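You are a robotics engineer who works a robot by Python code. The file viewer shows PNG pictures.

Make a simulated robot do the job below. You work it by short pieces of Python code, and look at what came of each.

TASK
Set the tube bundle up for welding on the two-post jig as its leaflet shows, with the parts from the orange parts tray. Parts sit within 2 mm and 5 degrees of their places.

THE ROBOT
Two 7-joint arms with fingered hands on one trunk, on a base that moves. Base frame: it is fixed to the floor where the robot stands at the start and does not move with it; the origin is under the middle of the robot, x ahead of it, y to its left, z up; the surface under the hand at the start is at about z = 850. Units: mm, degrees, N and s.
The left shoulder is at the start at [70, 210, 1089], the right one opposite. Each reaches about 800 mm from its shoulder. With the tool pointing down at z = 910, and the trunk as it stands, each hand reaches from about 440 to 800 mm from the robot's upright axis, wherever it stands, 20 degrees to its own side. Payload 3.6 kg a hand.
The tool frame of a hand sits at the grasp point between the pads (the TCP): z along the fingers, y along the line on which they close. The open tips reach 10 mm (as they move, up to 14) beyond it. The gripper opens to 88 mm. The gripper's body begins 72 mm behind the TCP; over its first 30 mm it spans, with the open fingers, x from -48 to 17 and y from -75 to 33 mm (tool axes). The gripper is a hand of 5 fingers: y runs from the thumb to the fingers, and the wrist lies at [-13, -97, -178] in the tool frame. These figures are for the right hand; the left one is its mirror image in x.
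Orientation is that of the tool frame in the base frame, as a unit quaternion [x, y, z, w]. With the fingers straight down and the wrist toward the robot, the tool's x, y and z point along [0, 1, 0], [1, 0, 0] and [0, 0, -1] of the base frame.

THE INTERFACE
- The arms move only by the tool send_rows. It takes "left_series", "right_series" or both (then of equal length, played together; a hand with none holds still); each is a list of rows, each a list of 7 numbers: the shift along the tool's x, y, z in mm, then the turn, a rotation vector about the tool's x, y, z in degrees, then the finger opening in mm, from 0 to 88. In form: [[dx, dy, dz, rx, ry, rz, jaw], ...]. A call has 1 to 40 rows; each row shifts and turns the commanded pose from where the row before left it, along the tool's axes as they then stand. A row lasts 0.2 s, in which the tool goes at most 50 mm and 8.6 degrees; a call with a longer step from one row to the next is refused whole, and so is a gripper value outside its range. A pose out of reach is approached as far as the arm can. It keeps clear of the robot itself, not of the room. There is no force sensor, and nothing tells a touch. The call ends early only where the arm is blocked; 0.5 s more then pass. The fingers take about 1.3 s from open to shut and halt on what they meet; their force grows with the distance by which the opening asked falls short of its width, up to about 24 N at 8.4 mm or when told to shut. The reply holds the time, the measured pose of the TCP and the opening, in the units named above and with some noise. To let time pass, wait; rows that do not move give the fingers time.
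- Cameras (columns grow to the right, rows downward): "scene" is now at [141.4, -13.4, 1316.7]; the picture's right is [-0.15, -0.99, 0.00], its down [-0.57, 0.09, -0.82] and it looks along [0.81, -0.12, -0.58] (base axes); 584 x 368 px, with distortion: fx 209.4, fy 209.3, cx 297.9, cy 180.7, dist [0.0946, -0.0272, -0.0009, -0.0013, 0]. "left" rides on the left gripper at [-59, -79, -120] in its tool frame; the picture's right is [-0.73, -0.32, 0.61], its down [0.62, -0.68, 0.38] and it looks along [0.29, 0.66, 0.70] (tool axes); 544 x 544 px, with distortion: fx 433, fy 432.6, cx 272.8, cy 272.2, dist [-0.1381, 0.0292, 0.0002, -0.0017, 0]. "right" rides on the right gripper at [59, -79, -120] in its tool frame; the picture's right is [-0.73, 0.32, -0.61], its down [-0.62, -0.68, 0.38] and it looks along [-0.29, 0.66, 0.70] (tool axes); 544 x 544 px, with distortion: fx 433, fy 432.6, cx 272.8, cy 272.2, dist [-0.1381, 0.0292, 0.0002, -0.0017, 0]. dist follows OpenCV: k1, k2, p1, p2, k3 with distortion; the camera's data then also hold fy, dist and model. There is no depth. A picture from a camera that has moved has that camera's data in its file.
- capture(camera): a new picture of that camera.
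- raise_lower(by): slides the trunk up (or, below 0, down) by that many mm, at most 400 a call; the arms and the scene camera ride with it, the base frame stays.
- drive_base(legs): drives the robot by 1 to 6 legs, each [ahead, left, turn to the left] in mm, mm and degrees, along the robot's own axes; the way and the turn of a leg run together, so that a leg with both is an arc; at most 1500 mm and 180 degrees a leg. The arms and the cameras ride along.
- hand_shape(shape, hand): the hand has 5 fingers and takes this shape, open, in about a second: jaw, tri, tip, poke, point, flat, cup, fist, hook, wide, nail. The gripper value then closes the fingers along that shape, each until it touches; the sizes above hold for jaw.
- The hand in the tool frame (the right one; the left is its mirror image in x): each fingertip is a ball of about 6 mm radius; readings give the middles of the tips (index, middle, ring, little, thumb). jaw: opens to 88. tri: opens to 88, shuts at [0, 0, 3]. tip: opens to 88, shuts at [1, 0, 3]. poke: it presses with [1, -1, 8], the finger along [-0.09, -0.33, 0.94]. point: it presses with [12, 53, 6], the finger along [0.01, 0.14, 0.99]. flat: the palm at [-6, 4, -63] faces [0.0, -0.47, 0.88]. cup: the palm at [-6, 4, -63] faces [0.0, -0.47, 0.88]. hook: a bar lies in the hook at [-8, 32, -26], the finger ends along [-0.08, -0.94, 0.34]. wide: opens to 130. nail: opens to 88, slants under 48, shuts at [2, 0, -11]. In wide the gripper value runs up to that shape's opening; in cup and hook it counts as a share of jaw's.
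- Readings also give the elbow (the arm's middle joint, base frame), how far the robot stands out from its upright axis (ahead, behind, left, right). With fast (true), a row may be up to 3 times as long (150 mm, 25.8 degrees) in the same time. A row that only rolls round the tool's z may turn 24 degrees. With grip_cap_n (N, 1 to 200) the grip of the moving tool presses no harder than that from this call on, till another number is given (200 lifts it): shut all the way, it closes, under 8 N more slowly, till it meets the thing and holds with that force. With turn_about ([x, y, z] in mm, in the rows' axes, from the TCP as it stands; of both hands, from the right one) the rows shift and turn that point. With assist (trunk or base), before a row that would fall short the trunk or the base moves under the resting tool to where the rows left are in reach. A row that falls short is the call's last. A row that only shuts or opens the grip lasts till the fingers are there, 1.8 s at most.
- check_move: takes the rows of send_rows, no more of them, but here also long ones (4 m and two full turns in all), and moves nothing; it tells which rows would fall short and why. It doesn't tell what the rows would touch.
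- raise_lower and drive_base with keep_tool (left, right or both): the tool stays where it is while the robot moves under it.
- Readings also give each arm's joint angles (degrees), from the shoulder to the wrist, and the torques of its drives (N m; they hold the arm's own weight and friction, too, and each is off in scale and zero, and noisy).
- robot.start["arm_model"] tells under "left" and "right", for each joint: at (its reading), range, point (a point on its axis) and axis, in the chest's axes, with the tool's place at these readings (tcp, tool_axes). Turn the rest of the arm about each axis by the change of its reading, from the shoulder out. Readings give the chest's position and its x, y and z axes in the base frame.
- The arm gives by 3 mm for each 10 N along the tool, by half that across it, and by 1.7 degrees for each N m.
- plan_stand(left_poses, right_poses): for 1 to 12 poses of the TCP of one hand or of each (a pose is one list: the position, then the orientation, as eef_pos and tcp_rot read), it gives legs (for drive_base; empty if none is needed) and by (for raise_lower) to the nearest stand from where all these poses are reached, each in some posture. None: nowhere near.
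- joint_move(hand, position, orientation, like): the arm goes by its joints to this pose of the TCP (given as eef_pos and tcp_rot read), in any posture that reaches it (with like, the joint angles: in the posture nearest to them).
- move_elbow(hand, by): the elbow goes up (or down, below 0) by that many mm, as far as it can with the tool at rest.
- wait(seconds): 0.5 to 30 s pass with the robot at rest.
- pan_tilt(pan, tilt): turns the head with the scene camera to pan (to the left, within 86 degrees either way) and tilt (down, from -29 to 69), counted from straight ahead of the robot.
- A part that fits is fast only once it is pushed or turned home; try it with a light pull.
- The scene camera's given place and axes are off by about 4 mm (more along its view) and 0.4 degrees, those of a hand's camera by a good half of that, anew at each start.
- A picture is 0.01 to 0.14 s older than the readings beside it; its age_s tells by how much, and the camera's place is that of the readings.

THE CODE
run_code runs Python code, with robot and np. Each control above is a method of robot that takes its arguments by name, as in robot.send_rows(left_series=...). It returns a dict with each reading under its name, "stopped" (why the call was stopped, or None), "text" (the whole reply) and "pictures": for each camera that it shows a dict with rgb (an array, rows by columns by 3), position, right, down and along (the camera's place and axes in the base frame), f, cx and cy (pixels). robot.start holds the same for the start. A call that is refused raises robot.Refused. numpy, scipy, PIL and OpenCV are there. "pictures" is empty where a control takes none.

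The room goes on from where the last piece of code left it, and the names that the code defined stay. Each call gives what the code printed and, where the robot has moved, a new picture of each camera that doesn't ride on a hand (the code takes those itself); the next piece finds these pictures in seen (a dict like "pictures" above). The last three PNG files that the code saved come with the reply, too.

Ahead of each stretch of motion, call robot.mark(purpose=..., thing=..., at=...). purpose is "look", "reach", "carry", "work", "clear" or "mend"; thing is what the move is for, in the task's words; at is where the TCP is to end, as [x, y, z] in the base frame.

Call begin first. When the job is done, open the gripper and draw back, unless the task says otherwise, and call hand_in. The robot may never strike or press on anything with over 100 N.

Request:
begin()

```text
The code runs in /workdir/runs/start0.
t: 0.0
left_eef_pos: [493.0, 167.7, 1043.9]
left_tcp_rot: [0.707, 0.707, 0.0, 0.0]
left_opening: 87.7
left_shape: jaw
left_fingertips: [[-5.1, 49.3, 1.6], [8.2, 49.9, 3.1], [23.0, 49.7, 0.7], [36.0, 48.2, -16.2], [-0.1, -50.3, 0.4]]
left_joint angles: [118.2, 52.3, -96.6, 119.5, 78.5, -80.9, 68.5]
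left_joint torques: [11.94, -3.63, 6.31, -0.91, -0.57, 0.32, 0.11]
left_elbow: [258.0, 436.1, 1186.1]
right_eef_pos: [452.0, -142.4, 1077.6]
right_tcp_rot: [0.707, 0.707, 0.0, -0.001]
right_opening: 87.5
right_shape: jaw
right_fingertips: [[4.4, 49.2, 2.2], [-9.4, 49.3, 3.0], [-23.9, 49.8, 0.0], [-35.5, 48.4, -16.1], [-0.1, -49.2, 1.3]]
right_joint angles: [131.5, 49.2, -102.4, 123.9, 87.4, -80.9, 74.6]
right_joint torques: [10.95, -2.66, 3.24, -1.66, -0.42, 0.22, 0.06]
right_elbow: [238.7, -422.9, 1231.4]
trunk travel left (down, up): [-625.0, 315.0]
robot x, y, heading: [-1.7, -1.4, 0.1]
stands out: [557.0, 267.0, 500.0, 491.0]
chest position: [2.0, -0.9, 1090.1]
chest axes: [[1.0, 0.0, -0.0025], [0.0, 1.0, -0.0001], [0.0025, 0.0001, 1.0]]
head pan, tilt: [-8.7, 35.0]
at 0 s; pictures: scene
```

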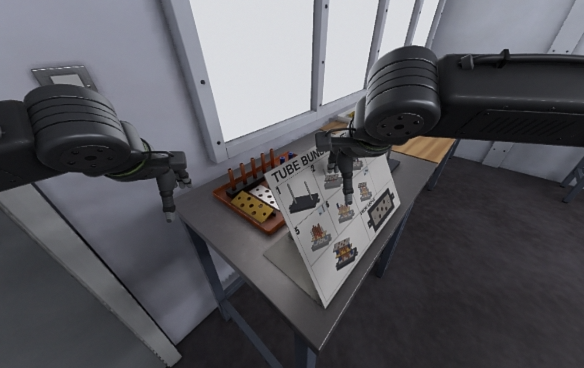

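```python
from PIL import Image
import cv2, json
print(robot.start.keys())
def save(p,name,s=1):
    im=Image.fromarray(p['rgb'])
    if s!=1: im=im.resize((int(im.width*s),int(im.height*s)),Image.LANCZOS)
    im.save(name)
P={}
for c in ['scene','left','right']:
    r=robot.capture(camera=c)
    p=r['pictures'][c]; P[c]=p
    print(c,{k:v for k,v in p.items() if k!='rgb'})
    save(p,c+'.png',3 if c=='scene' else 2)
print(robot.start['arm_model'])
print([m for m in dir(robot) if not m.startswith('_')])
```

```text
dict_keys(['stopped', 'text', 't', 'left_eef_pos', 'left_tcp_rot', 'left_opening', 'left_shape', 'left_fingertips', 'left_joint angles', 'left_joint torques', 'left_elbow', 'right_eef_pos', 'right_tcp_rot', 'right_opening', 'right_shape', 'right_fingertips', 'right_joint angles', 'right_joint torques', 'right_elbow', 'trunk travel left (down, up)', 'robot x, y, heading', 'stands out', 'chest position', 'chest axes', 'head pan, tilt', 'pictures', 'arm_model'])
scene {'position': array([ 141.4,  -13.4, 1316.7]), 'right': array([-1.520e-01, -9.884e-01,  5.000e-04]), 'down': array([-0.5686,  0.0871, -0.818 ]), 'along': array([ 0.8084, -0.1246, -0.5753]), 'f': 209.4, 'cx': 297.9, 'cy': 180.7, 'fy': 209.3, 'dist': array([ 0.0946, -0.0272, -0.0009, -0.0013,  0.    ]), 'model': 'radial', 'age_s': 0.045}
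left {'position': array([ 413.5,  106.4, 1165.2]), 'right': array([-0.3249, -0.7252, -0.6071]), 'down': array([-0.6823,  0.6242, -0.3806]), 'along': array([ 0.6549,  0.2906, -0.6976]), 'f': 433.0, 'cx': 272.8, 'cy': 272.2, 'fy': 432.6, 'dist': array([-0.1381,  0.0292,  0.0002, -0.0017,  0.    ]), 'model': 'radial', 'age_s': 0.033}
right {'position': array([ 372.3,  -82.3, 1195.9]), 'right': array([ 0.3236, -0.7249,  0.6082]), 'down': array([-0.6819, -0.6242, -0.3813]), 'along': array([ 0.6559, -0.2914, -0.6963]), 'f': 433.0, 'cx': 272.8, 'cy': 272.2, 'fy': 432.6, 'dist': array([-0.1381,  0.0292,  0.0002, -0.0017,  0.    ]), 'model': 'radial', 'age_s': 0.021}
{'left': {'at': [118.23, 52.29, -96.61, 119.52, 78.47, -80.92, 68.46], 'range': [[-66.0, 170.0], [-23.0, 147.0], [-147.0, 147.0], [2.0, 144.0], [-164.0, 164.0], [-81.0, 81.0], [-172.0, 172.0]], 'point': [[67.3, 142.3, 0.3], [67.3, 210.2, 0.3], [116.8, 283.0, 27.1], [254.1, 435.2, 97.5], [314.2, 360.9, 117.5], [390.3, 179.0, 136.0], [423.5, 179.0, 92.2]], 'axis': [[0.0, -1.0, -0.0001], [-0.4753, -0.0001, 0.8799], [-0.5382, -0.791, -0.2908], [0.392, 0.0704, -0.9173], [-0.3841, 0.9185, -0.0936], [-0.7407, -0.3671, -0.5627], [-0.6049, -0.0001, 0.7963]], 'slides': [False, False, False, False, False, False, False], 'tcp': [487.8, 166.4, -41.5], 'tool_axes': [[0.0, 1.0, 0.0001], [1.0, 0.0, 0.0039], [0.0039, 0.0001, -1.0]]}, 'right': {'at': [131.54, 49.19, -102.42, 123.86, 87.35, -80.91, 74.58], 'range': [[-66.0, 170.0], [-23.0, 147.0], [-147.0, 147.0], [2.0, 144.0], [-164.0, 164.0], [-81.0, 81.0], [-172.0, 172.0]], 'point': [[67.3, -142.4, 0.3], [67.3, -210.4, 0.3], [112.2, -280.0, 40.3], [237.2, -424.0, 143.3], [288.7, -343.2, 162.2], [349.2, -154.8, 168.6], [382.5, -154.8, 124.9]], 'axis': [[0.0, -1.0, -0.0001], [0.665, 0.0001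, -0.7468], [0.4881, -0.7569, 0.4346], [-0.5279, 0.1405, 0.8376], [0.3052, 0.9517, 0.0327], [0.7674, -0.2661, 0.5834], [0.605, -0.0008, -0.7962]], 'slides': [False, False, False, False, False, False, False], 'tcp': [446.8, -142.3, -8.8], 'tool_axes': [[0.0006, 1.0, -0.0005], [1.0, -0.0006, 0.004], [0.004, -0.0005, -1.0]]}}
['Refused', 'start']
at 0 s; pictures: scene.png, left.png, right.png
```

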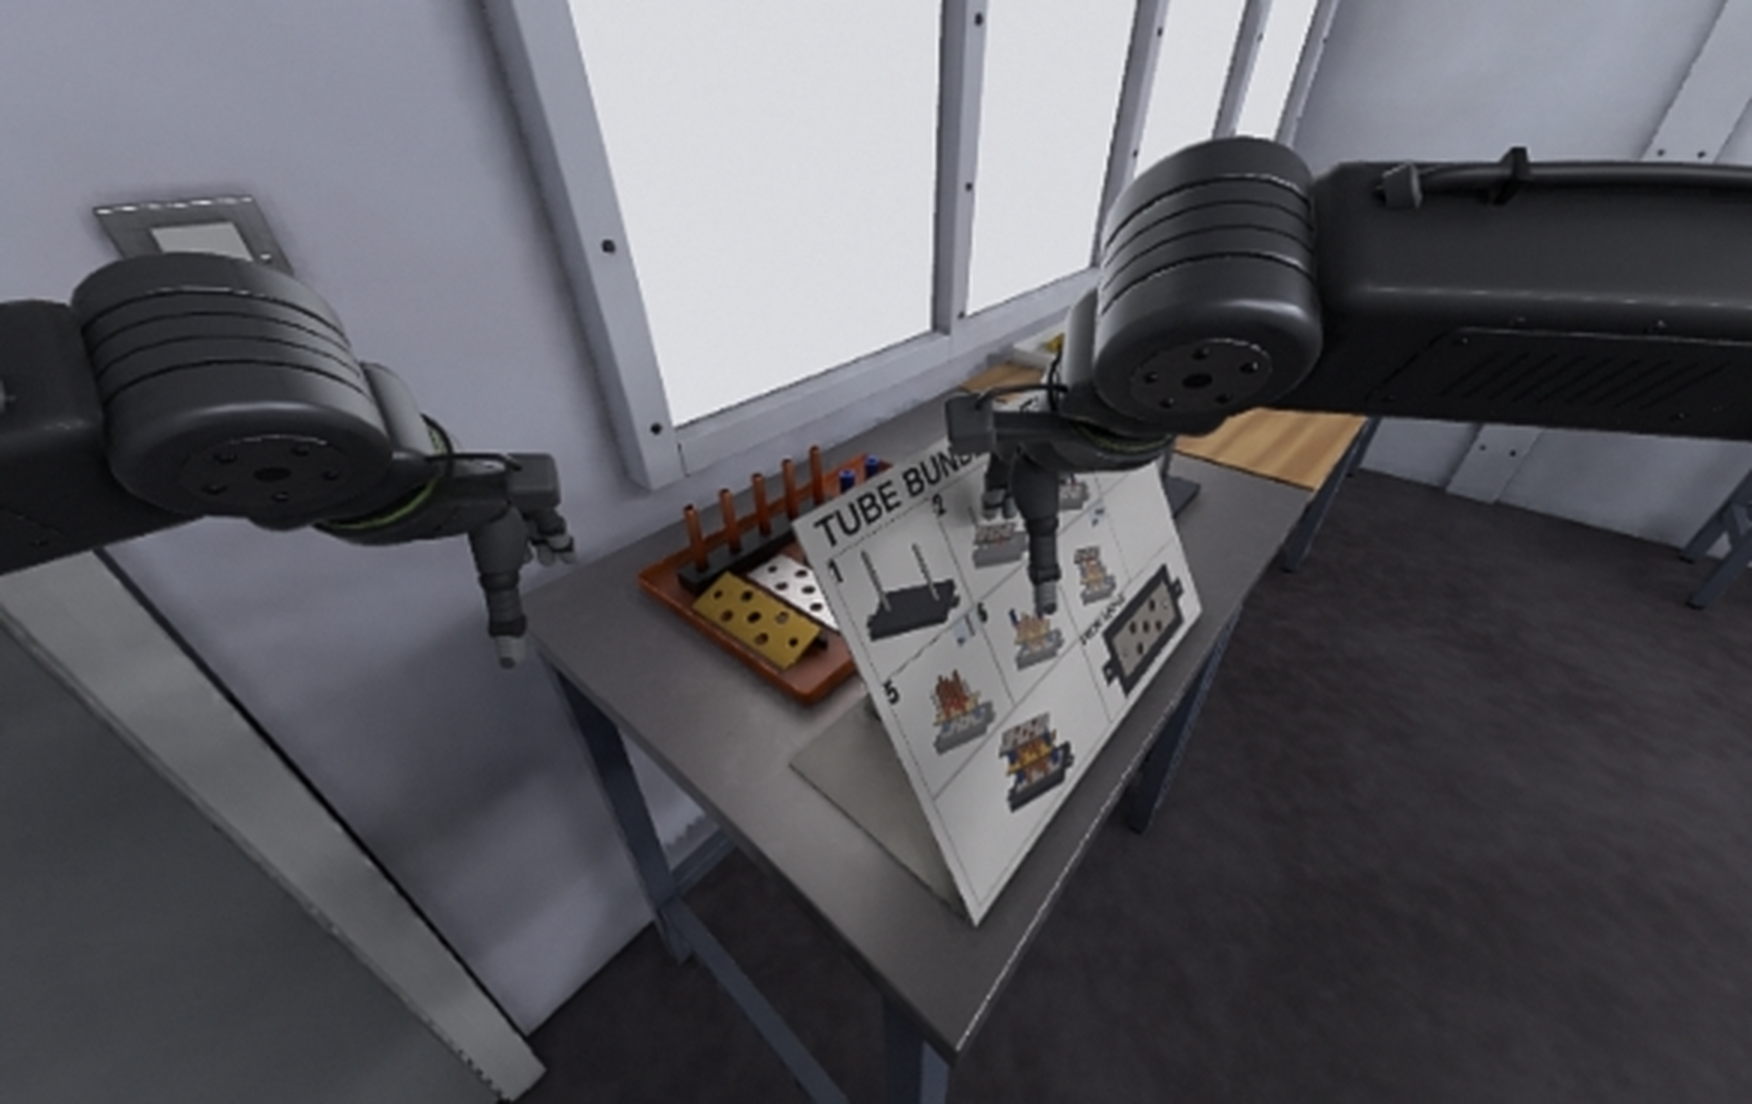

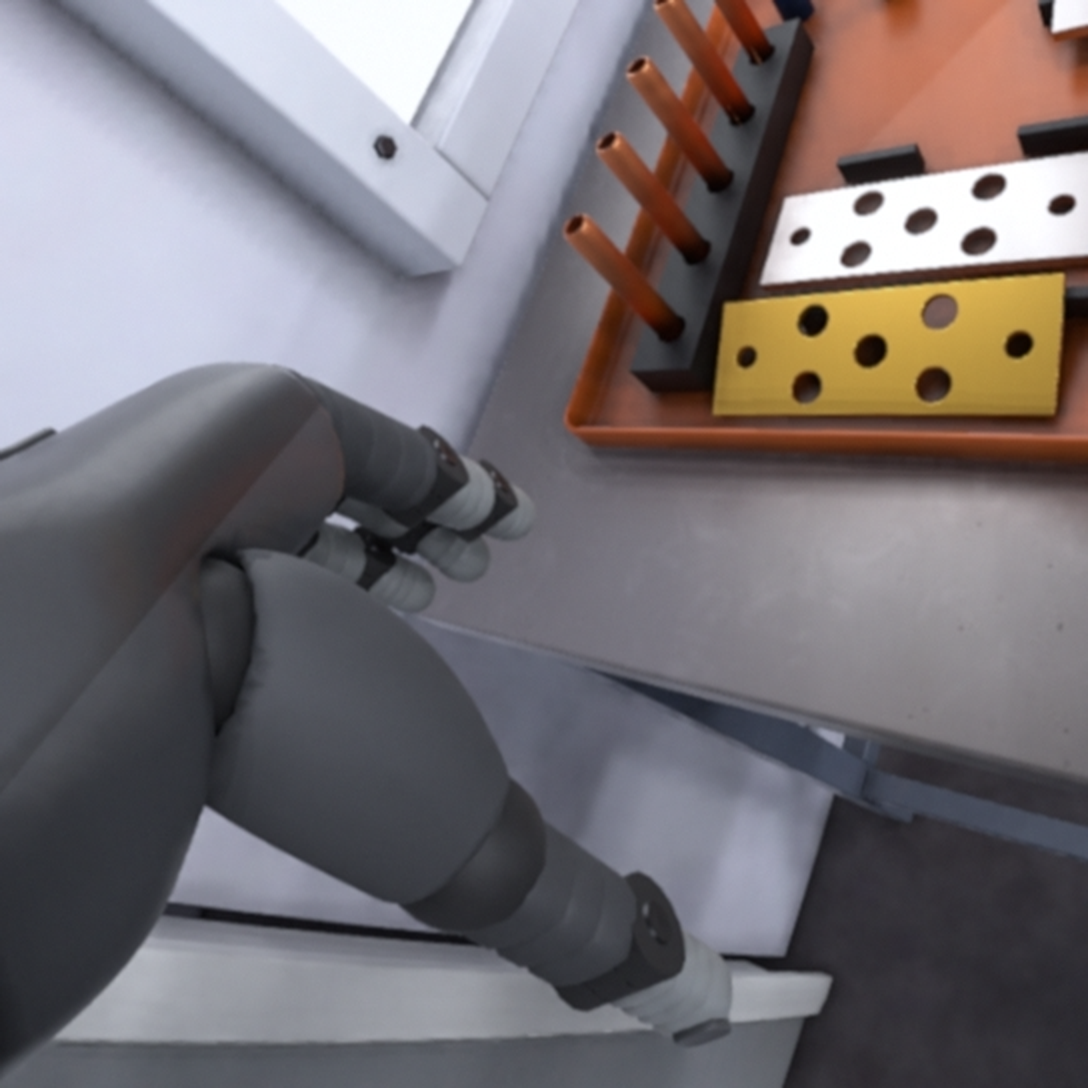

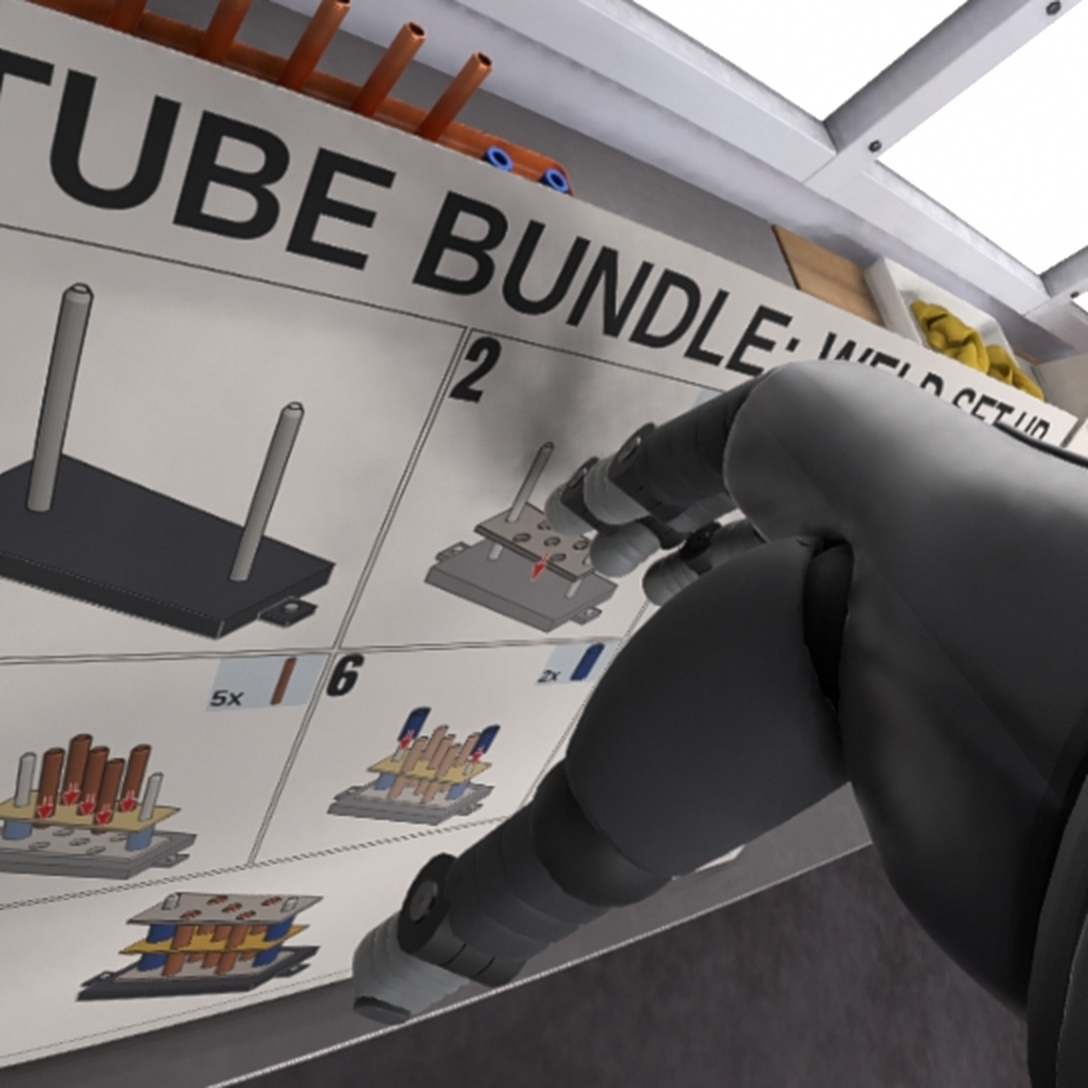

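```python
from scipy.spatial.transform import Rotation as Rot
np.set_printoptions(precision=1,suppress=True,linewidth=160)
def K(p): return np.array([[p['f'],0,p['cx']],[0,p['fy'],p['cy']],[0,0,1.]])
def Rc(p): return np.array([p['right'],p['down'],p['along']]).T
def ray(p,u,v):
    x=cv2.undistortPointsIter(np.array([[[u,v]]],float),K(p),np.array(p['dist']),None,None,(3,100,1e-9))[0,0]
    d=Rc(p)@np.array([x[0],x[1],1.]); return d/np.linalg.norm(d)
def onz(p,u,v,z):
    d=ray(p,u,v); o=np.array(p['position']); return o+d*(z-o[2])/d[2]
def proj(p,X):
    X=np.atleast_2d(np.array(X,float)); c=(X-np.array(p['position']))@Rc(p)
    uv,_=cv2.projectPoints(c,np.zeros(3),np.zeros(3),K(p),np.array(p['dist'])); return uv[:,0]
def tri(obs):
    A=np.zeros((3,3));b=np.zeros(3)
    for p,u,v in obs:
        d=ray(p,u,v);M=np.eye(3)-np.outer(d,d);A+=M;b+=M@np.array(p['position'])
    X=np.linalg.solve(A,b)
    return X,[np.round(proj(p,X)[0]-[u,v],1) for p,u,v in obs]
s=P['scene']
for n,(u,v) in dict(nearcorner=(958,1050),leftcorner=(520,605),farright=(1312,492),leaf_bl=(977,922),leaf_br=(1201,610),traynear=(805,700),trayleft=(640,580),jig=(1198,487),wood=(1365,420),standback=(790,765)).items():
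    print(n,onz(s,u/3-.33,v/3-.33,850))
print('wall floor',onz(s,530/3,1035/3,0),onz(s,690/3,900/3,0),onz(s,1360/3,470/3,0),onz(s,1690/3,548/3,0))
print('tube tops')
for a,b,c in [((690,508),(578,226),None),((725,492),(609,143),None),((758,478),(639,68),(338,0)),((789,462),(665,3),(414,32)),((815,450),None,(482,62))]:
    o=[(s,a[0]/3-.33,a[1]/3-.33)]
    if b:o.append((P['left'],b[0]/2-.25,b[1]/2-.25))
    if c:o.append((P['right'],c[0]/2-.25,c[1]/2-.25))
    print(tri(o))
print(tri([(s,793/3,521/3),(P['left'],0,0)])[0])
```

```text
nearcorner [278.4 -72.7 850. ]
leftcorner [742.  311.5 850. ]
farright [ 831.3 -714.4  850. ]
leaf_bl [ 342.8 -101.8  850. ]
leaf_br [ 619. -429.  850.]
traynear [554.4   8.8 850. ]
trayleft [767.7 192.5 850. ]
jig [ 869.9 -570.1  850. ]
wood [1033.6 -956.2  850. ]
standback [485.7  23.6 850. ]
wall floor [665.1 519.7   0. ] [836.7 285.5   0. ] [ 2211.  -2293.9     0. ] [ 1549.9 -2927.6     0. ]
tube tops
(array([749.7, 116.6, 951.5]), [array([-0.1,  0.6]), array([-1.2, -1.9])])
(array([781.5,  82. , 951. ]), [array([0. , 0.4]), array([-0.8, -1. ])])
(array([802. ,  47. , 953.1]), [array([-0.4,  0.8]), array([2.2, 0.9]), array([ 3.3, -3.1])])
(array([836.8,  12.5, 951.4]), [array([-0.8,  1.2]), array([ 1.8, -0.4]), array([ 4.2, -2.5])])
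(array([843.6, -23.3, 962.1]), [array([0.1, 1.1]), array([ 2.3, -2.8])])
[ 318.2   35.8 1180.6]
at 0 s; pictures: none, as the robot has not moved
```

```python
O=np.array([278.4,-72.7,0]);th=np.radians(40.3)
U=np.array([np.cos(th),np.sin(th),0]);V=np.array([-np.sin(th),np.cos(th),0]);Z=np.array([0,0,1.])
def T(X): X=np.array(X)-O; return np.array([X@U,X@V,X[2]])
def onplane(p,u,v,X0,n):
    d=ray(p,u,v);o=np.array(p['position']);return o+d*((np.array(X0)-o)@n)/(d@n)
bl=onz(s,977/3-.33,922/3-.33,852);br=onz(s,1201/3-.33,610/3-.33,852)
tl=onplane(s,793/3-.33,521/3-.33,bl,V)
print(T(bl),T(br),T(tl),np.linalg.norm(tl-bl))
n=np.cross(br-bl,tl-bl);n/=np.linalg.norm(n)
for uv in [(0,15),(560,195),(1060,410)]: print(T(onplane(P['right'],uv[0]/2,uv[1]/2,bl,n)))
print('robot',T([0,0,0]),'R',T(robot.start['right_eef_pos']),'L',T(robot.start['left_eef_pos']))
for uv in [(724,302),(714,414),(1056,416),(1063,273)]: print('yellow',T(onz(P['left'],uv[0]/2,uv[1]/2,885)))
for uv in [(731,571),(693,607),(783,670),(822,627)]: print('yellow',T(onz(s,uv[0]/3-.33,uv[1]/3-.33,885)))
for a,b in zip([(731,571),(693,607),(783,670),(822,627)],[(724,302),(714,414),(1056,416),(1063,273)]):
    X,e=tri([(s,a[0]/3-.33,a[1]/3-.33),(P['left'],b[0]/2-.25,b[1]/2-.25)]);print(T(X),e)
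for a,b in zip([(847,474),(873,459)],[(498,157),(555,179)]):
    X,e=tri([(s,a[0]/3-.33,a[1]/3-.33),(P['right'],b[0]/2-.25,b[1]/2-.25)]);print(T(X),e,T(onz(P['right'],b[0]/2,b[1]/2,895)))
# rectified leaflet
def rect(p,X0,ex,ey,w,h,sc):
    xs,ys=np.meshgrid(np.arange(int(w*sc))/sc,np.arange(int(h*sc))/sc)
    X=X0+xs[...,None]*ex+ys[...,None]*ey
    c=(X.reshape(-1,3)-np.array(p['position']))@Rc(p)
    x=c[:,0]/c[:,2];y=c[:,1]/c[:,2];r2=x*x+y*y;k1,k2,p1,p2,k3=p['dist']
    f=1+k1*r2+k2*r2*r2
    u=(x*f+2*p1*x*y+p2*(r2+2*x*x))*p['f']+p['cx'];v=(y*f+p1*(r2+2*y*y)+2*p2*x*y)*p['fy']+p['cy']
    bad=(c[:,2]<=0)|(r2>3.5);u[bad]=-10
    return cv2.remap(p['rgb'],u.reshape(xs.shape).astype('f4'),v.reshape(xs.shape).astype('f4'),cv2.INTER_CUBIC)
ex=(br-bl)/np.linalg.norm(br-bl);ey=(bl-tl)/np.linalg.norm(bl-tl)
Image.fromarray(rect(s,tl-10*ex-10*ey,ex,ey,460,330,3)).save('a.png')
Image.fromarray(rect(P['right'],tl-10*ex-10*ey,ex,ey,460,330,3)).save('b.png')
```

```text
[ 29.9 -63.  852. ] [  28.9 -489.4  852. ] [ 184.3  -63.  1112.6] 302.9420448033238
[ 180.2  -77.3 1105.7]
[ 181.  -176.1 1107.4]
[ 180.1 -464.8 1107.2]
robot [-165.3  235.5    0. ] R [  87.3 -165.4 1077.6] L [ 319.2   44.5 1043.9]
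yellow [ 441.9 -160.3  885. ]
yellow [ 427.3 -101.7  885. ]
yellow [ 290.1 -105.1  885. ]
yellow [ 296.9 -164.2  885. ]
yellow [ 438.3 -169.1  885. ]
yellow [ 417.9 -106.3  885. ]
yellow [ 280.2 -108.4  885. ]
yellow [ 295.2 -171.7  885. ]
[ 462.1 -181.2  862.4] [array([-0.4,  0.8]), array([-0.5, -3. ])]
[ 450.6 -120.6  854.9] [array([-0.5,  0.5]), array([ 0.2, -2.2])]
[ 295.4 -117.7  865.4] [array([-0.3,  0.4]), array([ 0.2, -1.9])]
[ 300.  -173.8  877.3] [array([-0.4,  0.8]), array([-0.3, -3.7])]
[ 443.4 -362.4  921.6] [array([0.4, 1.1]), array([ 1.6, -3.2])] [ 472.2 -386.7  895. ]
[ 410.8 -377.3  947.3] [array([0.4, 1.4]), array([ 2.2, -4.1])] [ 472.7 -435.5  895. ]
at 0 s; pictures: a.png, b.png
```

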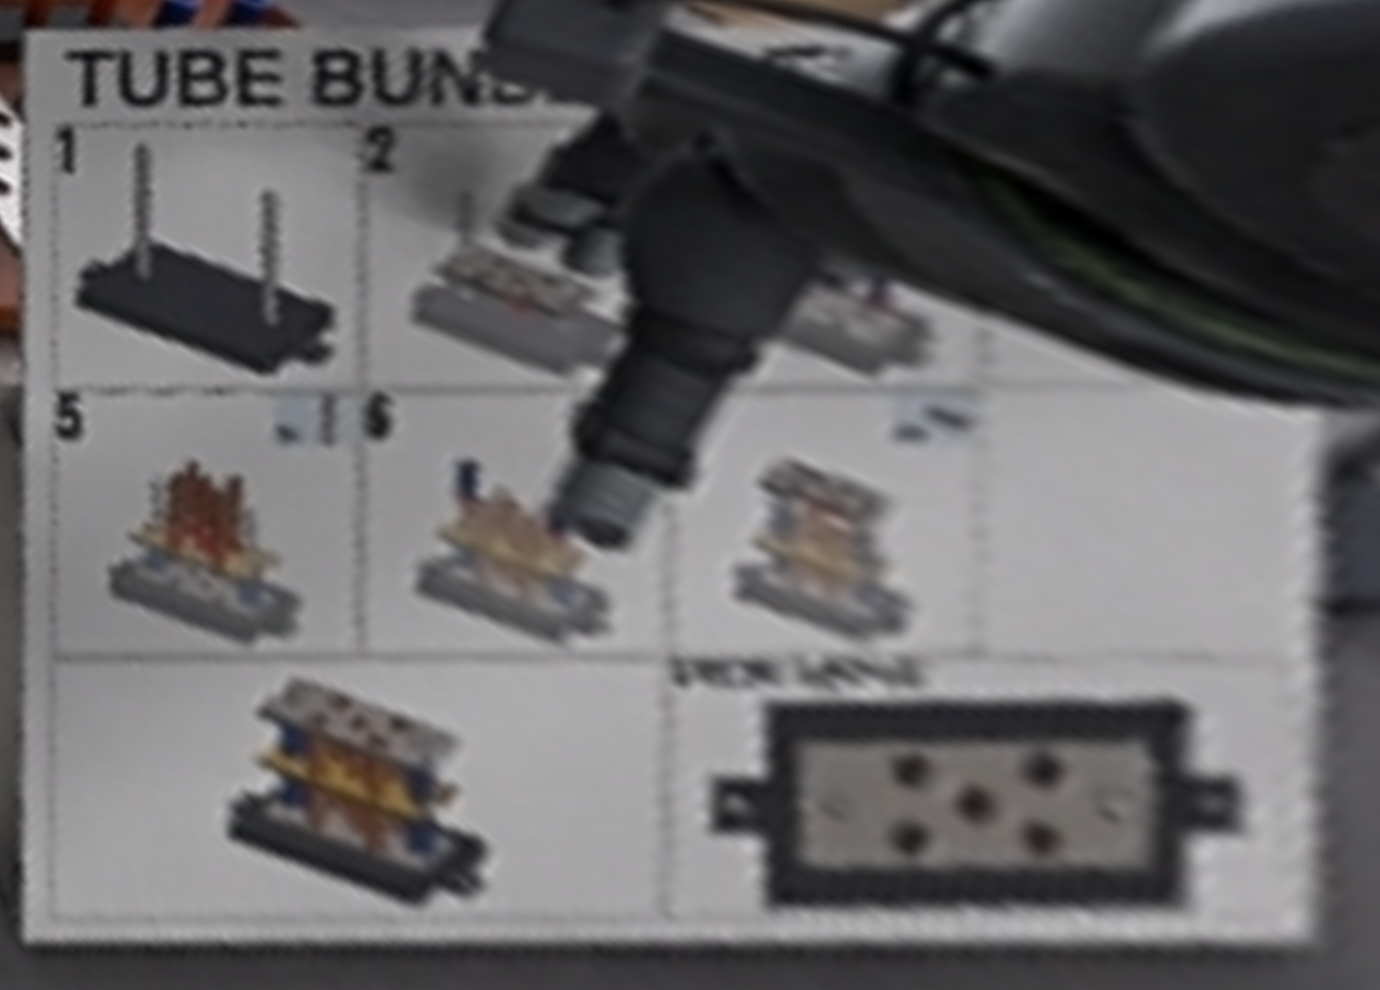

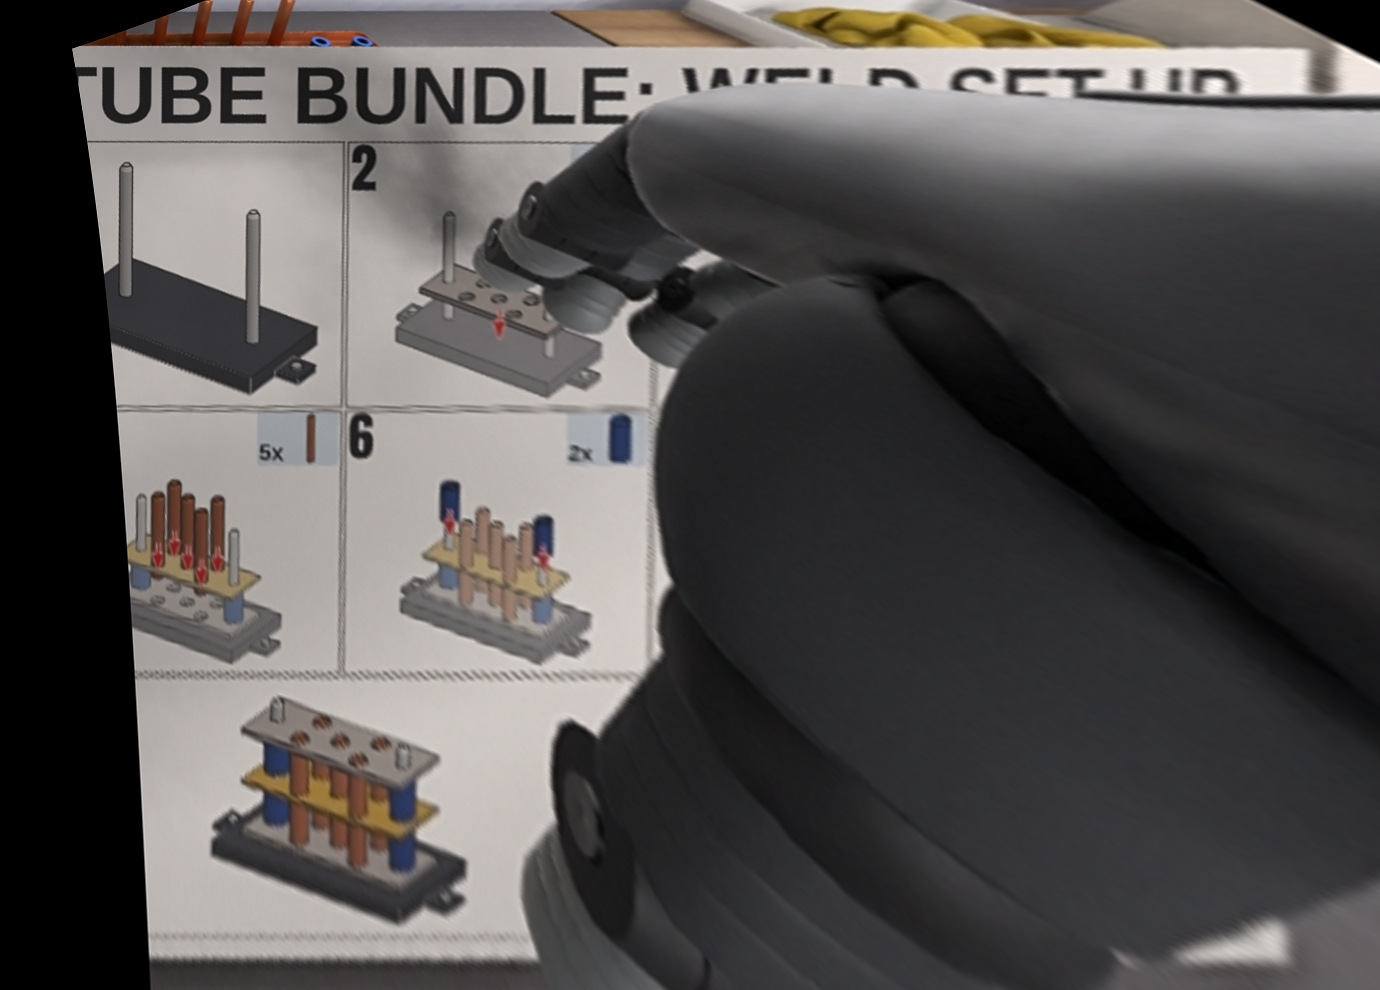

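```python
robot.mark(purpose="look",thing="parts tray and jig",at=[452,-142,1327])
r=robot.raise_lower(by=250)
print(r['text'])
def cap(c,name=None,s=None):
    p=robot.capture(camera=c)['pictures'][c]
    if name: save(p,name,s or (3 if c=='scene' else 2))
    return p
P1={c:cap(c,c+'.png') for c in ['scene','left','right']}
```

```text
t: 3.8
left_eef_pos: [494.3, 167.0, 1294.5]
left_tcp_rot: [0.707, 0.707, -0.001, -0.001]
left_opening: 87.7
left_shape: jaw
left_fingertips: [[-5.1, 49.3, 1.6], [8.2, 49.9, 3.1], [23.0, 49.7, 0.7], [36.0, 48.2, -16.2], [-0.1, -50.3, 0.4]]
left_joint angles: [118.4, 52.2, -96.6, 119.4, 78.7, -81.0, 68.4]
left_joint torques: [12.35, -4.16, 6.56, -0.64, -0.56, 0.22, 0.13]
left_elbow: [256.7, 433.4, 1434.0]
right_eef_pos: [451.7, -141.6, 1326.4]
right_tcp_rot: [0.707, 0.707, 0.0, -0.001]
right_opening: 87.5
right_shape: jaw
right_fingertips: [[4.4, 49.2, 2.2], [-9.4, 49.3, 3.0], [-23.9, 49.8, 0.0], [-35.5, 48.4, -16.1], [-0.1, -49.2, 1.3]]
right_joint angles: [131.7, 49.2, -102.5, 123.8, 87.6, -81.0, 74.5]
right_joint torques: [11.66, -2.85, 3.36, -1.68, -0.34, 0.19, 0.09]
right_elbow: [239.6, -421.4, 1481.8]
trunk travel left (down, up): [-875.0, 65.0]
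robot x, y, heading: [-1.7, -1.4, 0.1]
stands out: [558.0, 267.0, 500.0, 491.0]
chest position: [2.6, -0.4, 1338.4]
chest axes: [[1.0, 0.0, -0.0027], [0.0, 1.0, -0.0001], [0.0027, 0.0001, 1.0]]
head pan, tilt: [-8.7, 35.0]
at 4 s; pictures: scene, scene.png, left.png, right.png
```

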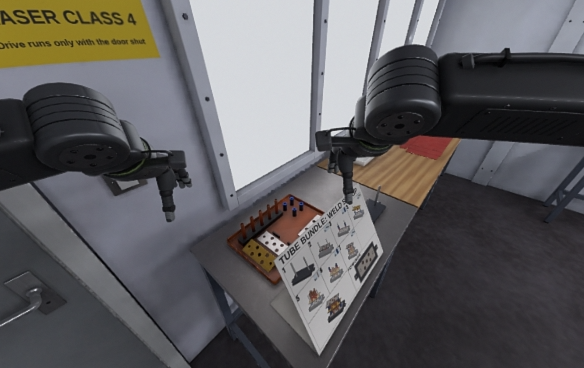

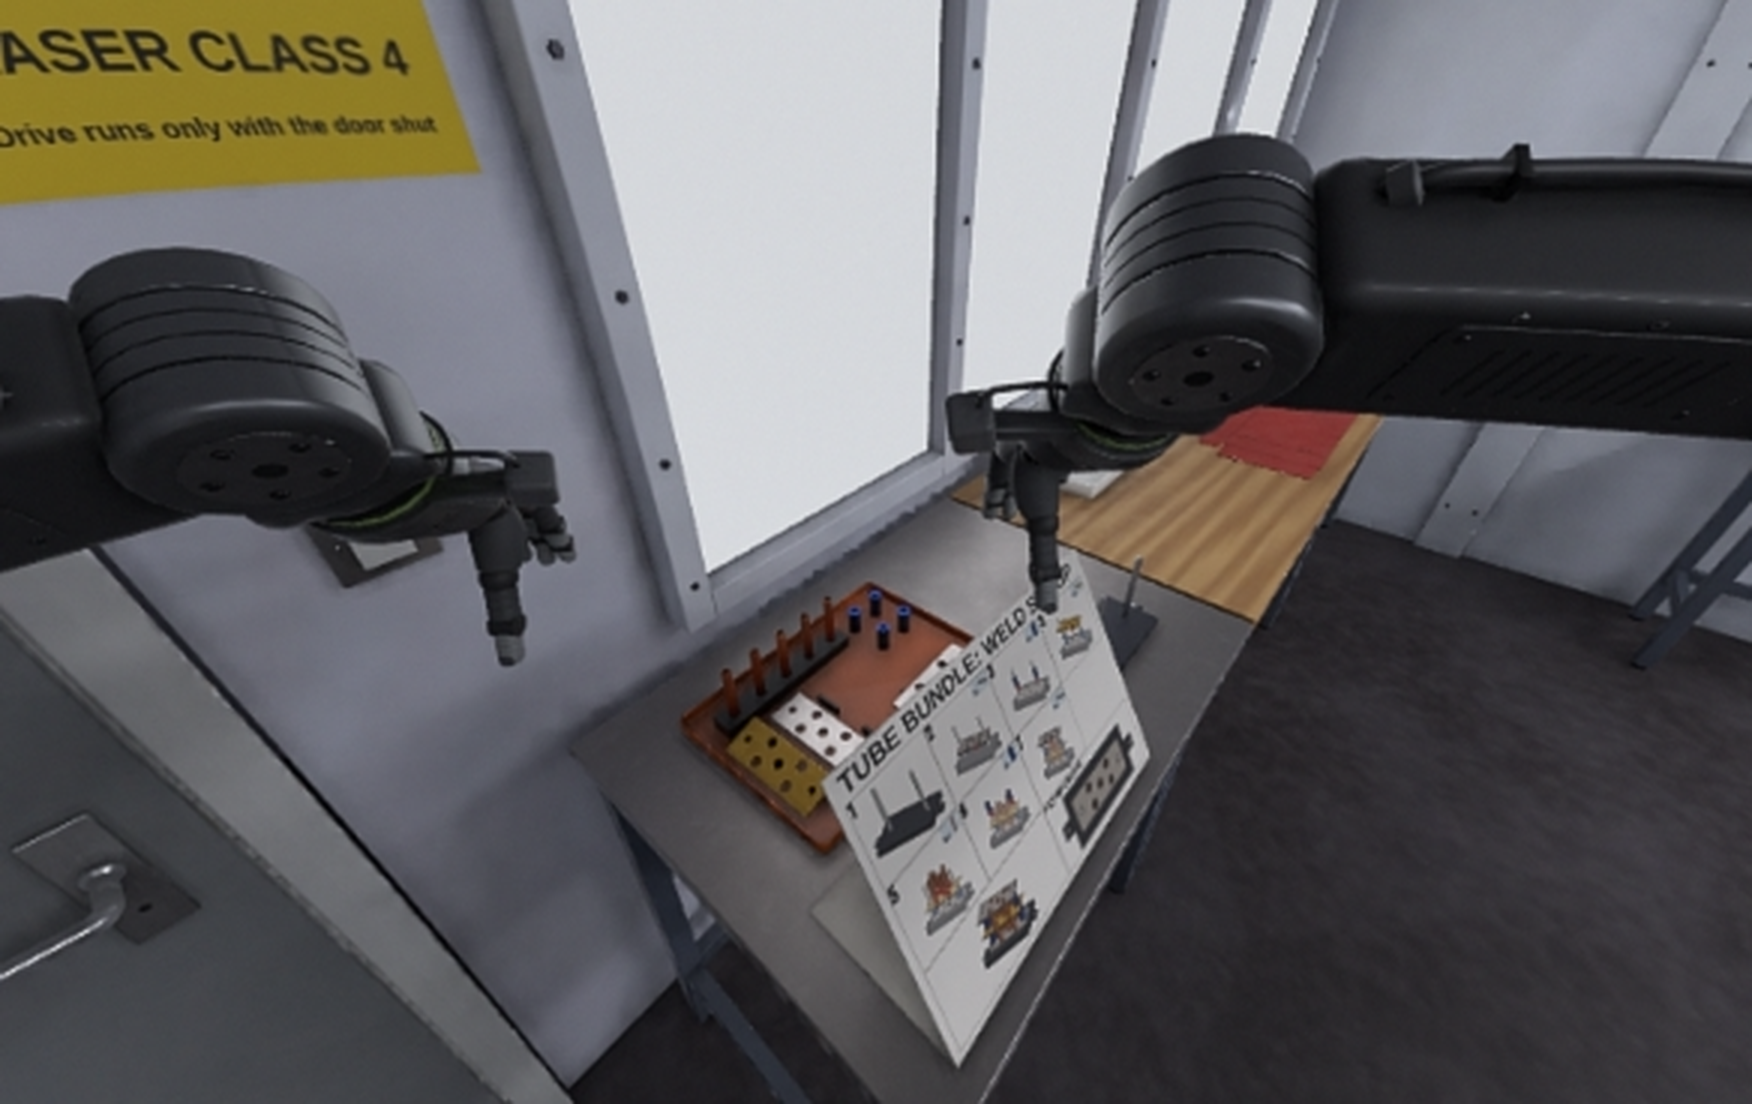

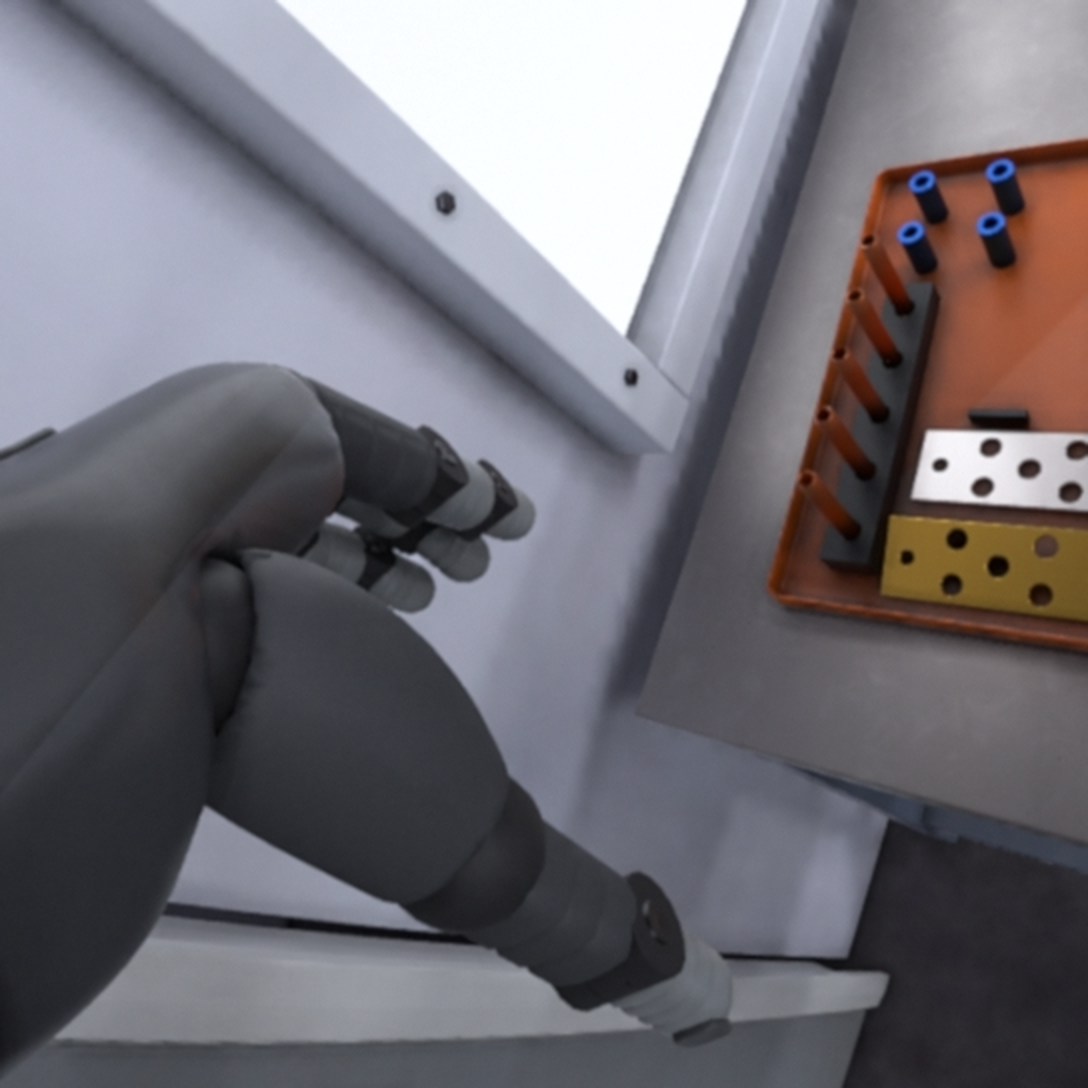

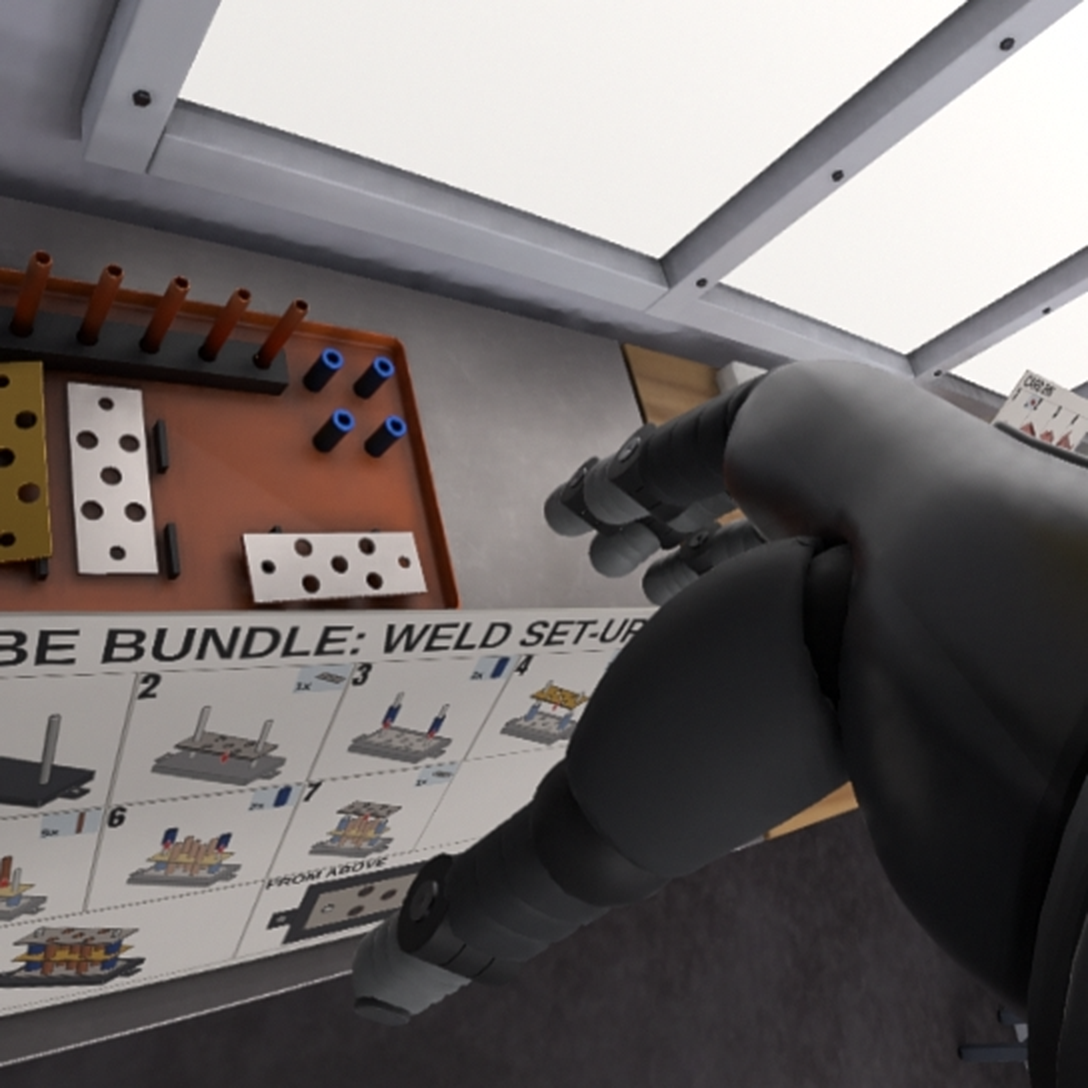

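```python
L0,R0,S0=P['left'],P['right'],P['scene'];L1,R1,S1=P1['left'],P1['right'],P1['scene']
def h(p,u,v,s=2): return (p,(u+.5)/s-.5,(v+.5)/s-.5)
def show(n,*o):
    X,e=tri(o);print(n,T(X),np.array(e).ravel());return X
show('A far post',h(L0,800,236),h(L1,940,464),h(R1,106,403))
show('A centre',h(L0,920,220),h(L1,1029,468),h(R1,110,475))
show('A near post',h(L0,1061,204),h(R1,118,552))
show('A h',h(L0,868,202),h(L1,990,447),h(R1,129,442))
show('A h',h(L0,855,253),h(L1,982,486),h(R1,87,439))
show('A h',h(L0,988,185),h(L1,1077,449),h(R1,134,511))
show('A h',h(L0,978,240),h(L1,1071,491),h(R1,92,510))
show('Y far post',h(L0,746,356),h(L1,907,556),h(R1,1,381))
show('Y centre',h(L0,870,350),h(L1,997,565),h(R1,5,457))
show('Y near post',h(L0,1018,344),h(R1,7,539))
show('Y h',h(L0,812,319),h(L1,957,539),h(R1,25,419))
show('Y h',h(L0,939,311),h(L1,1045,545),h(R1,29,492))
show('Y h',h(L0,807,386),h(L1,952,584))
show('Y h',h(L0,933,384),h(L1,1041,595))
show('t1',h(L0,577,226),h(L1,807,480),h(R1,41,258))
show('t2',h(L0,608,142),h(L1,824,415),h(R1,114,271))
show('t3',h(L0,638,67),h(L1,840,354),h(R1,180,283))
show('t4',h(L1,855,295),h(R1,243,295),h(R0,414,30))
show('t5',h(L1,868,240),h(R1,301,305),h(R0,482,60))
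show('s1',h(L1,911,233),h(R1,331,357),h(R0,498,157))
show('s2',h(L1,922,181),h(R1,382,365),h(R0,555,179))
show('s3',h(L1,991,222),h(R1,343,418))
show('s4',h(L1,1000,170),h(R1,394,425))
show('B corner',h(L0,1051,34),h(R1,244,534))
show('post',h(S1,1139,558,3),h(S1,1139,558,3)) if 0 else None
for uv in [(268,567),(340,564),(405,561)]: print('B',T(onz(R1,uv[0]/2,uv[1]/2,875)))
print('jigpost base',T(onz(S1,1126/3,614/3,865)),'corner',T(onz(S1,1157/3,618/3,865)),T(onz(S1,1109/3,596/3,865)))
print('table',T(onz(S1,1256/3,622/3,850)),T(onz(S1,570/3,745/3,850)),T(onz(L1,637/2,712/2,850)),T(onz(R1,622/2,345/2,850)))
show('table corner',h(S1,570,745,3),h(L1,637,712),h(S0,520,605,3))
show('leaf tl',h(S1,822,783,3),h(S0,793,521,3))
show('leaf bl',h(S1,959,1066,3),h(S0,977,922,3))
show('leaf br',h(S1,1151,755,3),h(S0,1201,610,3))
show('frame bolt',h(L1,630,377),h(R1,142,97),h(L0,385,146))
show('frame corner',h(L1,670,450),h(R1,147,172),h(L0,458,266))
def crop(p,u0,v0,u1,v1,s,name):
    im=Image.fromarray(p['rgb'][v0:v1,u0:u1]).resize(((u1-u0)*s,(v1-v0)*s),Image.BICUBIC);im.save(name)
crop(R1,0,110,240,320,5,'a.png');crop(L0,300,0,544,230,5,'b.png')
Image.fromarray(rect(R1,tl-10*ex-10*ey,ex,ey,460,330,3)).save('c.png')
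```

```text
A far post [ 429.8 -217.1  859. ] [ 1.1 -0.3  1.   2.2  1.6 -1.9]
A centre [ 369.1 -217.5  860.5] [ 1.  -0.4  1.1  2.5  1.9 -1.9]
A near post [ 308.1 -217.6  860.4] [ 1.8  0.6  0.3 -1. ]
A h [ 397.7 -232.2  860. ] [ 0.8 -0.2  1.1  2.1  1.6 -1.8]
A h [ 397.2 -202.5  859.7] [ 0.9 -0.2  1.1  2.3  1.7 -1.8]
A h [ 341.3 -232.9  861.2] [ 0.9 -0.5  1.1  2.8  2.  -1.9]
A h [ 340.7 -203.9  859.8] [ 1.2 -0.5  0.8  2.4  1.8 -1.7]
Y far post [ 433.8 -143.9  865.6] [ 1.3 -0.4  0.8  2.2  1.6 -1.9]
Y centre [ 375.2 -147.1  862.8] [ 1.1 -0.3  0.8  2.   1.6 -1.6]
Y near post [ 312.6 -145.9  866. ] [ 1.8  0.7  0.3 -1. ]
Y h [ 401.9 -158.6  870.9] [ 1.4 -0.2  0.8  1.9  1.5 -1.8]
Y h [ 347.  -161.6  868.8] [ 0.6 -0.5  1.   2.5  1.9 -1.6]
Y h [ 405.8 -135.   853.6] [ 0.8 -0.5 -0.5  0.4]
Y h [ 349.  -137.1  852.1] [ 0.7 -0.3 -0.5  0.2]
t1 [ 473.8 -154.2  955.7] [ 1.1 -0.4  1.1  2.   1.4 -2. ]
t2 [ 474.9 -200.5  956.1] [ 1.6 -0.3  1.2  2.1  1.4 -2.5]
t3 [ 475.5 -245.7  956.5] [ 1.3 -0.3  1.4  2.3  1.6 -2.5]
t4 [ 480.3 -295.   949.5] [ 1.3  3.9  1.6 -1.5  2.5 -0.2]
t5 [ 482.6 -342.1  948.8] [ 1.2  4.1  1.7 -1.4  2.4 -0.3]
s1 [ 481.9 -395.5  889.8] [ 1.   3.5  1.6 -1.   1.8 -0.4]
s2 [ 483.5 -446.4  889.5] [ 1.1  4.1  1.9 -1.   1.9 -0.6]
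s3 [ 415.9 -390.9  902.2] [ 1.9  2.2  1.7 -1.9]
s4 [ 417.4 -440.1  900.8] [ 2.2  2.5  1.9 -2.2]
B corner [ 320.8 -305.9  872.7] [ 2.2  0.5  0.2 -1.2]
B [ 291.4 -320.3  875. ]
B [ 295.1 -379.8  875. ]
B [ 299.  -439.3  875. ]
jigpost base [ 162.1 -714.1  865. ] corner [ 120.8 -737.8  865. ] [ 203.2 -739.1  865. ]
table [   2.6 -852.1  850. ] [617.4   1.  850. ] [616.5   5.5 850. ] [ 607.9 -825.   850. ]
table corner [624.6  -2.3 839.1] [ 1.   0.6  1.4 -3.9 -3.4  0.3]
leaf tl [ 177.6  -58.3 1117.9] [-0.2  0.1  0.3 -0. ]
leaf bl [ 28.3 -61.1 857.3] [-0.2 -0.1  0.3  0.1]
leaf br [  27.2 -484.1  856.1] [-0.2 -0.1  0.3  0.1]
frame bolt [ 623.4 -215.6  980.6] [ 1.6  1.6  1.  -2.8  1.3 -0.1]
frame corner [ 683.2 -237.   852. ] [ -2.3  -7.8 -11.1  -6.3  12.1  -1.8]
at 4 s; pictures: a.png, b.png, c.png
```

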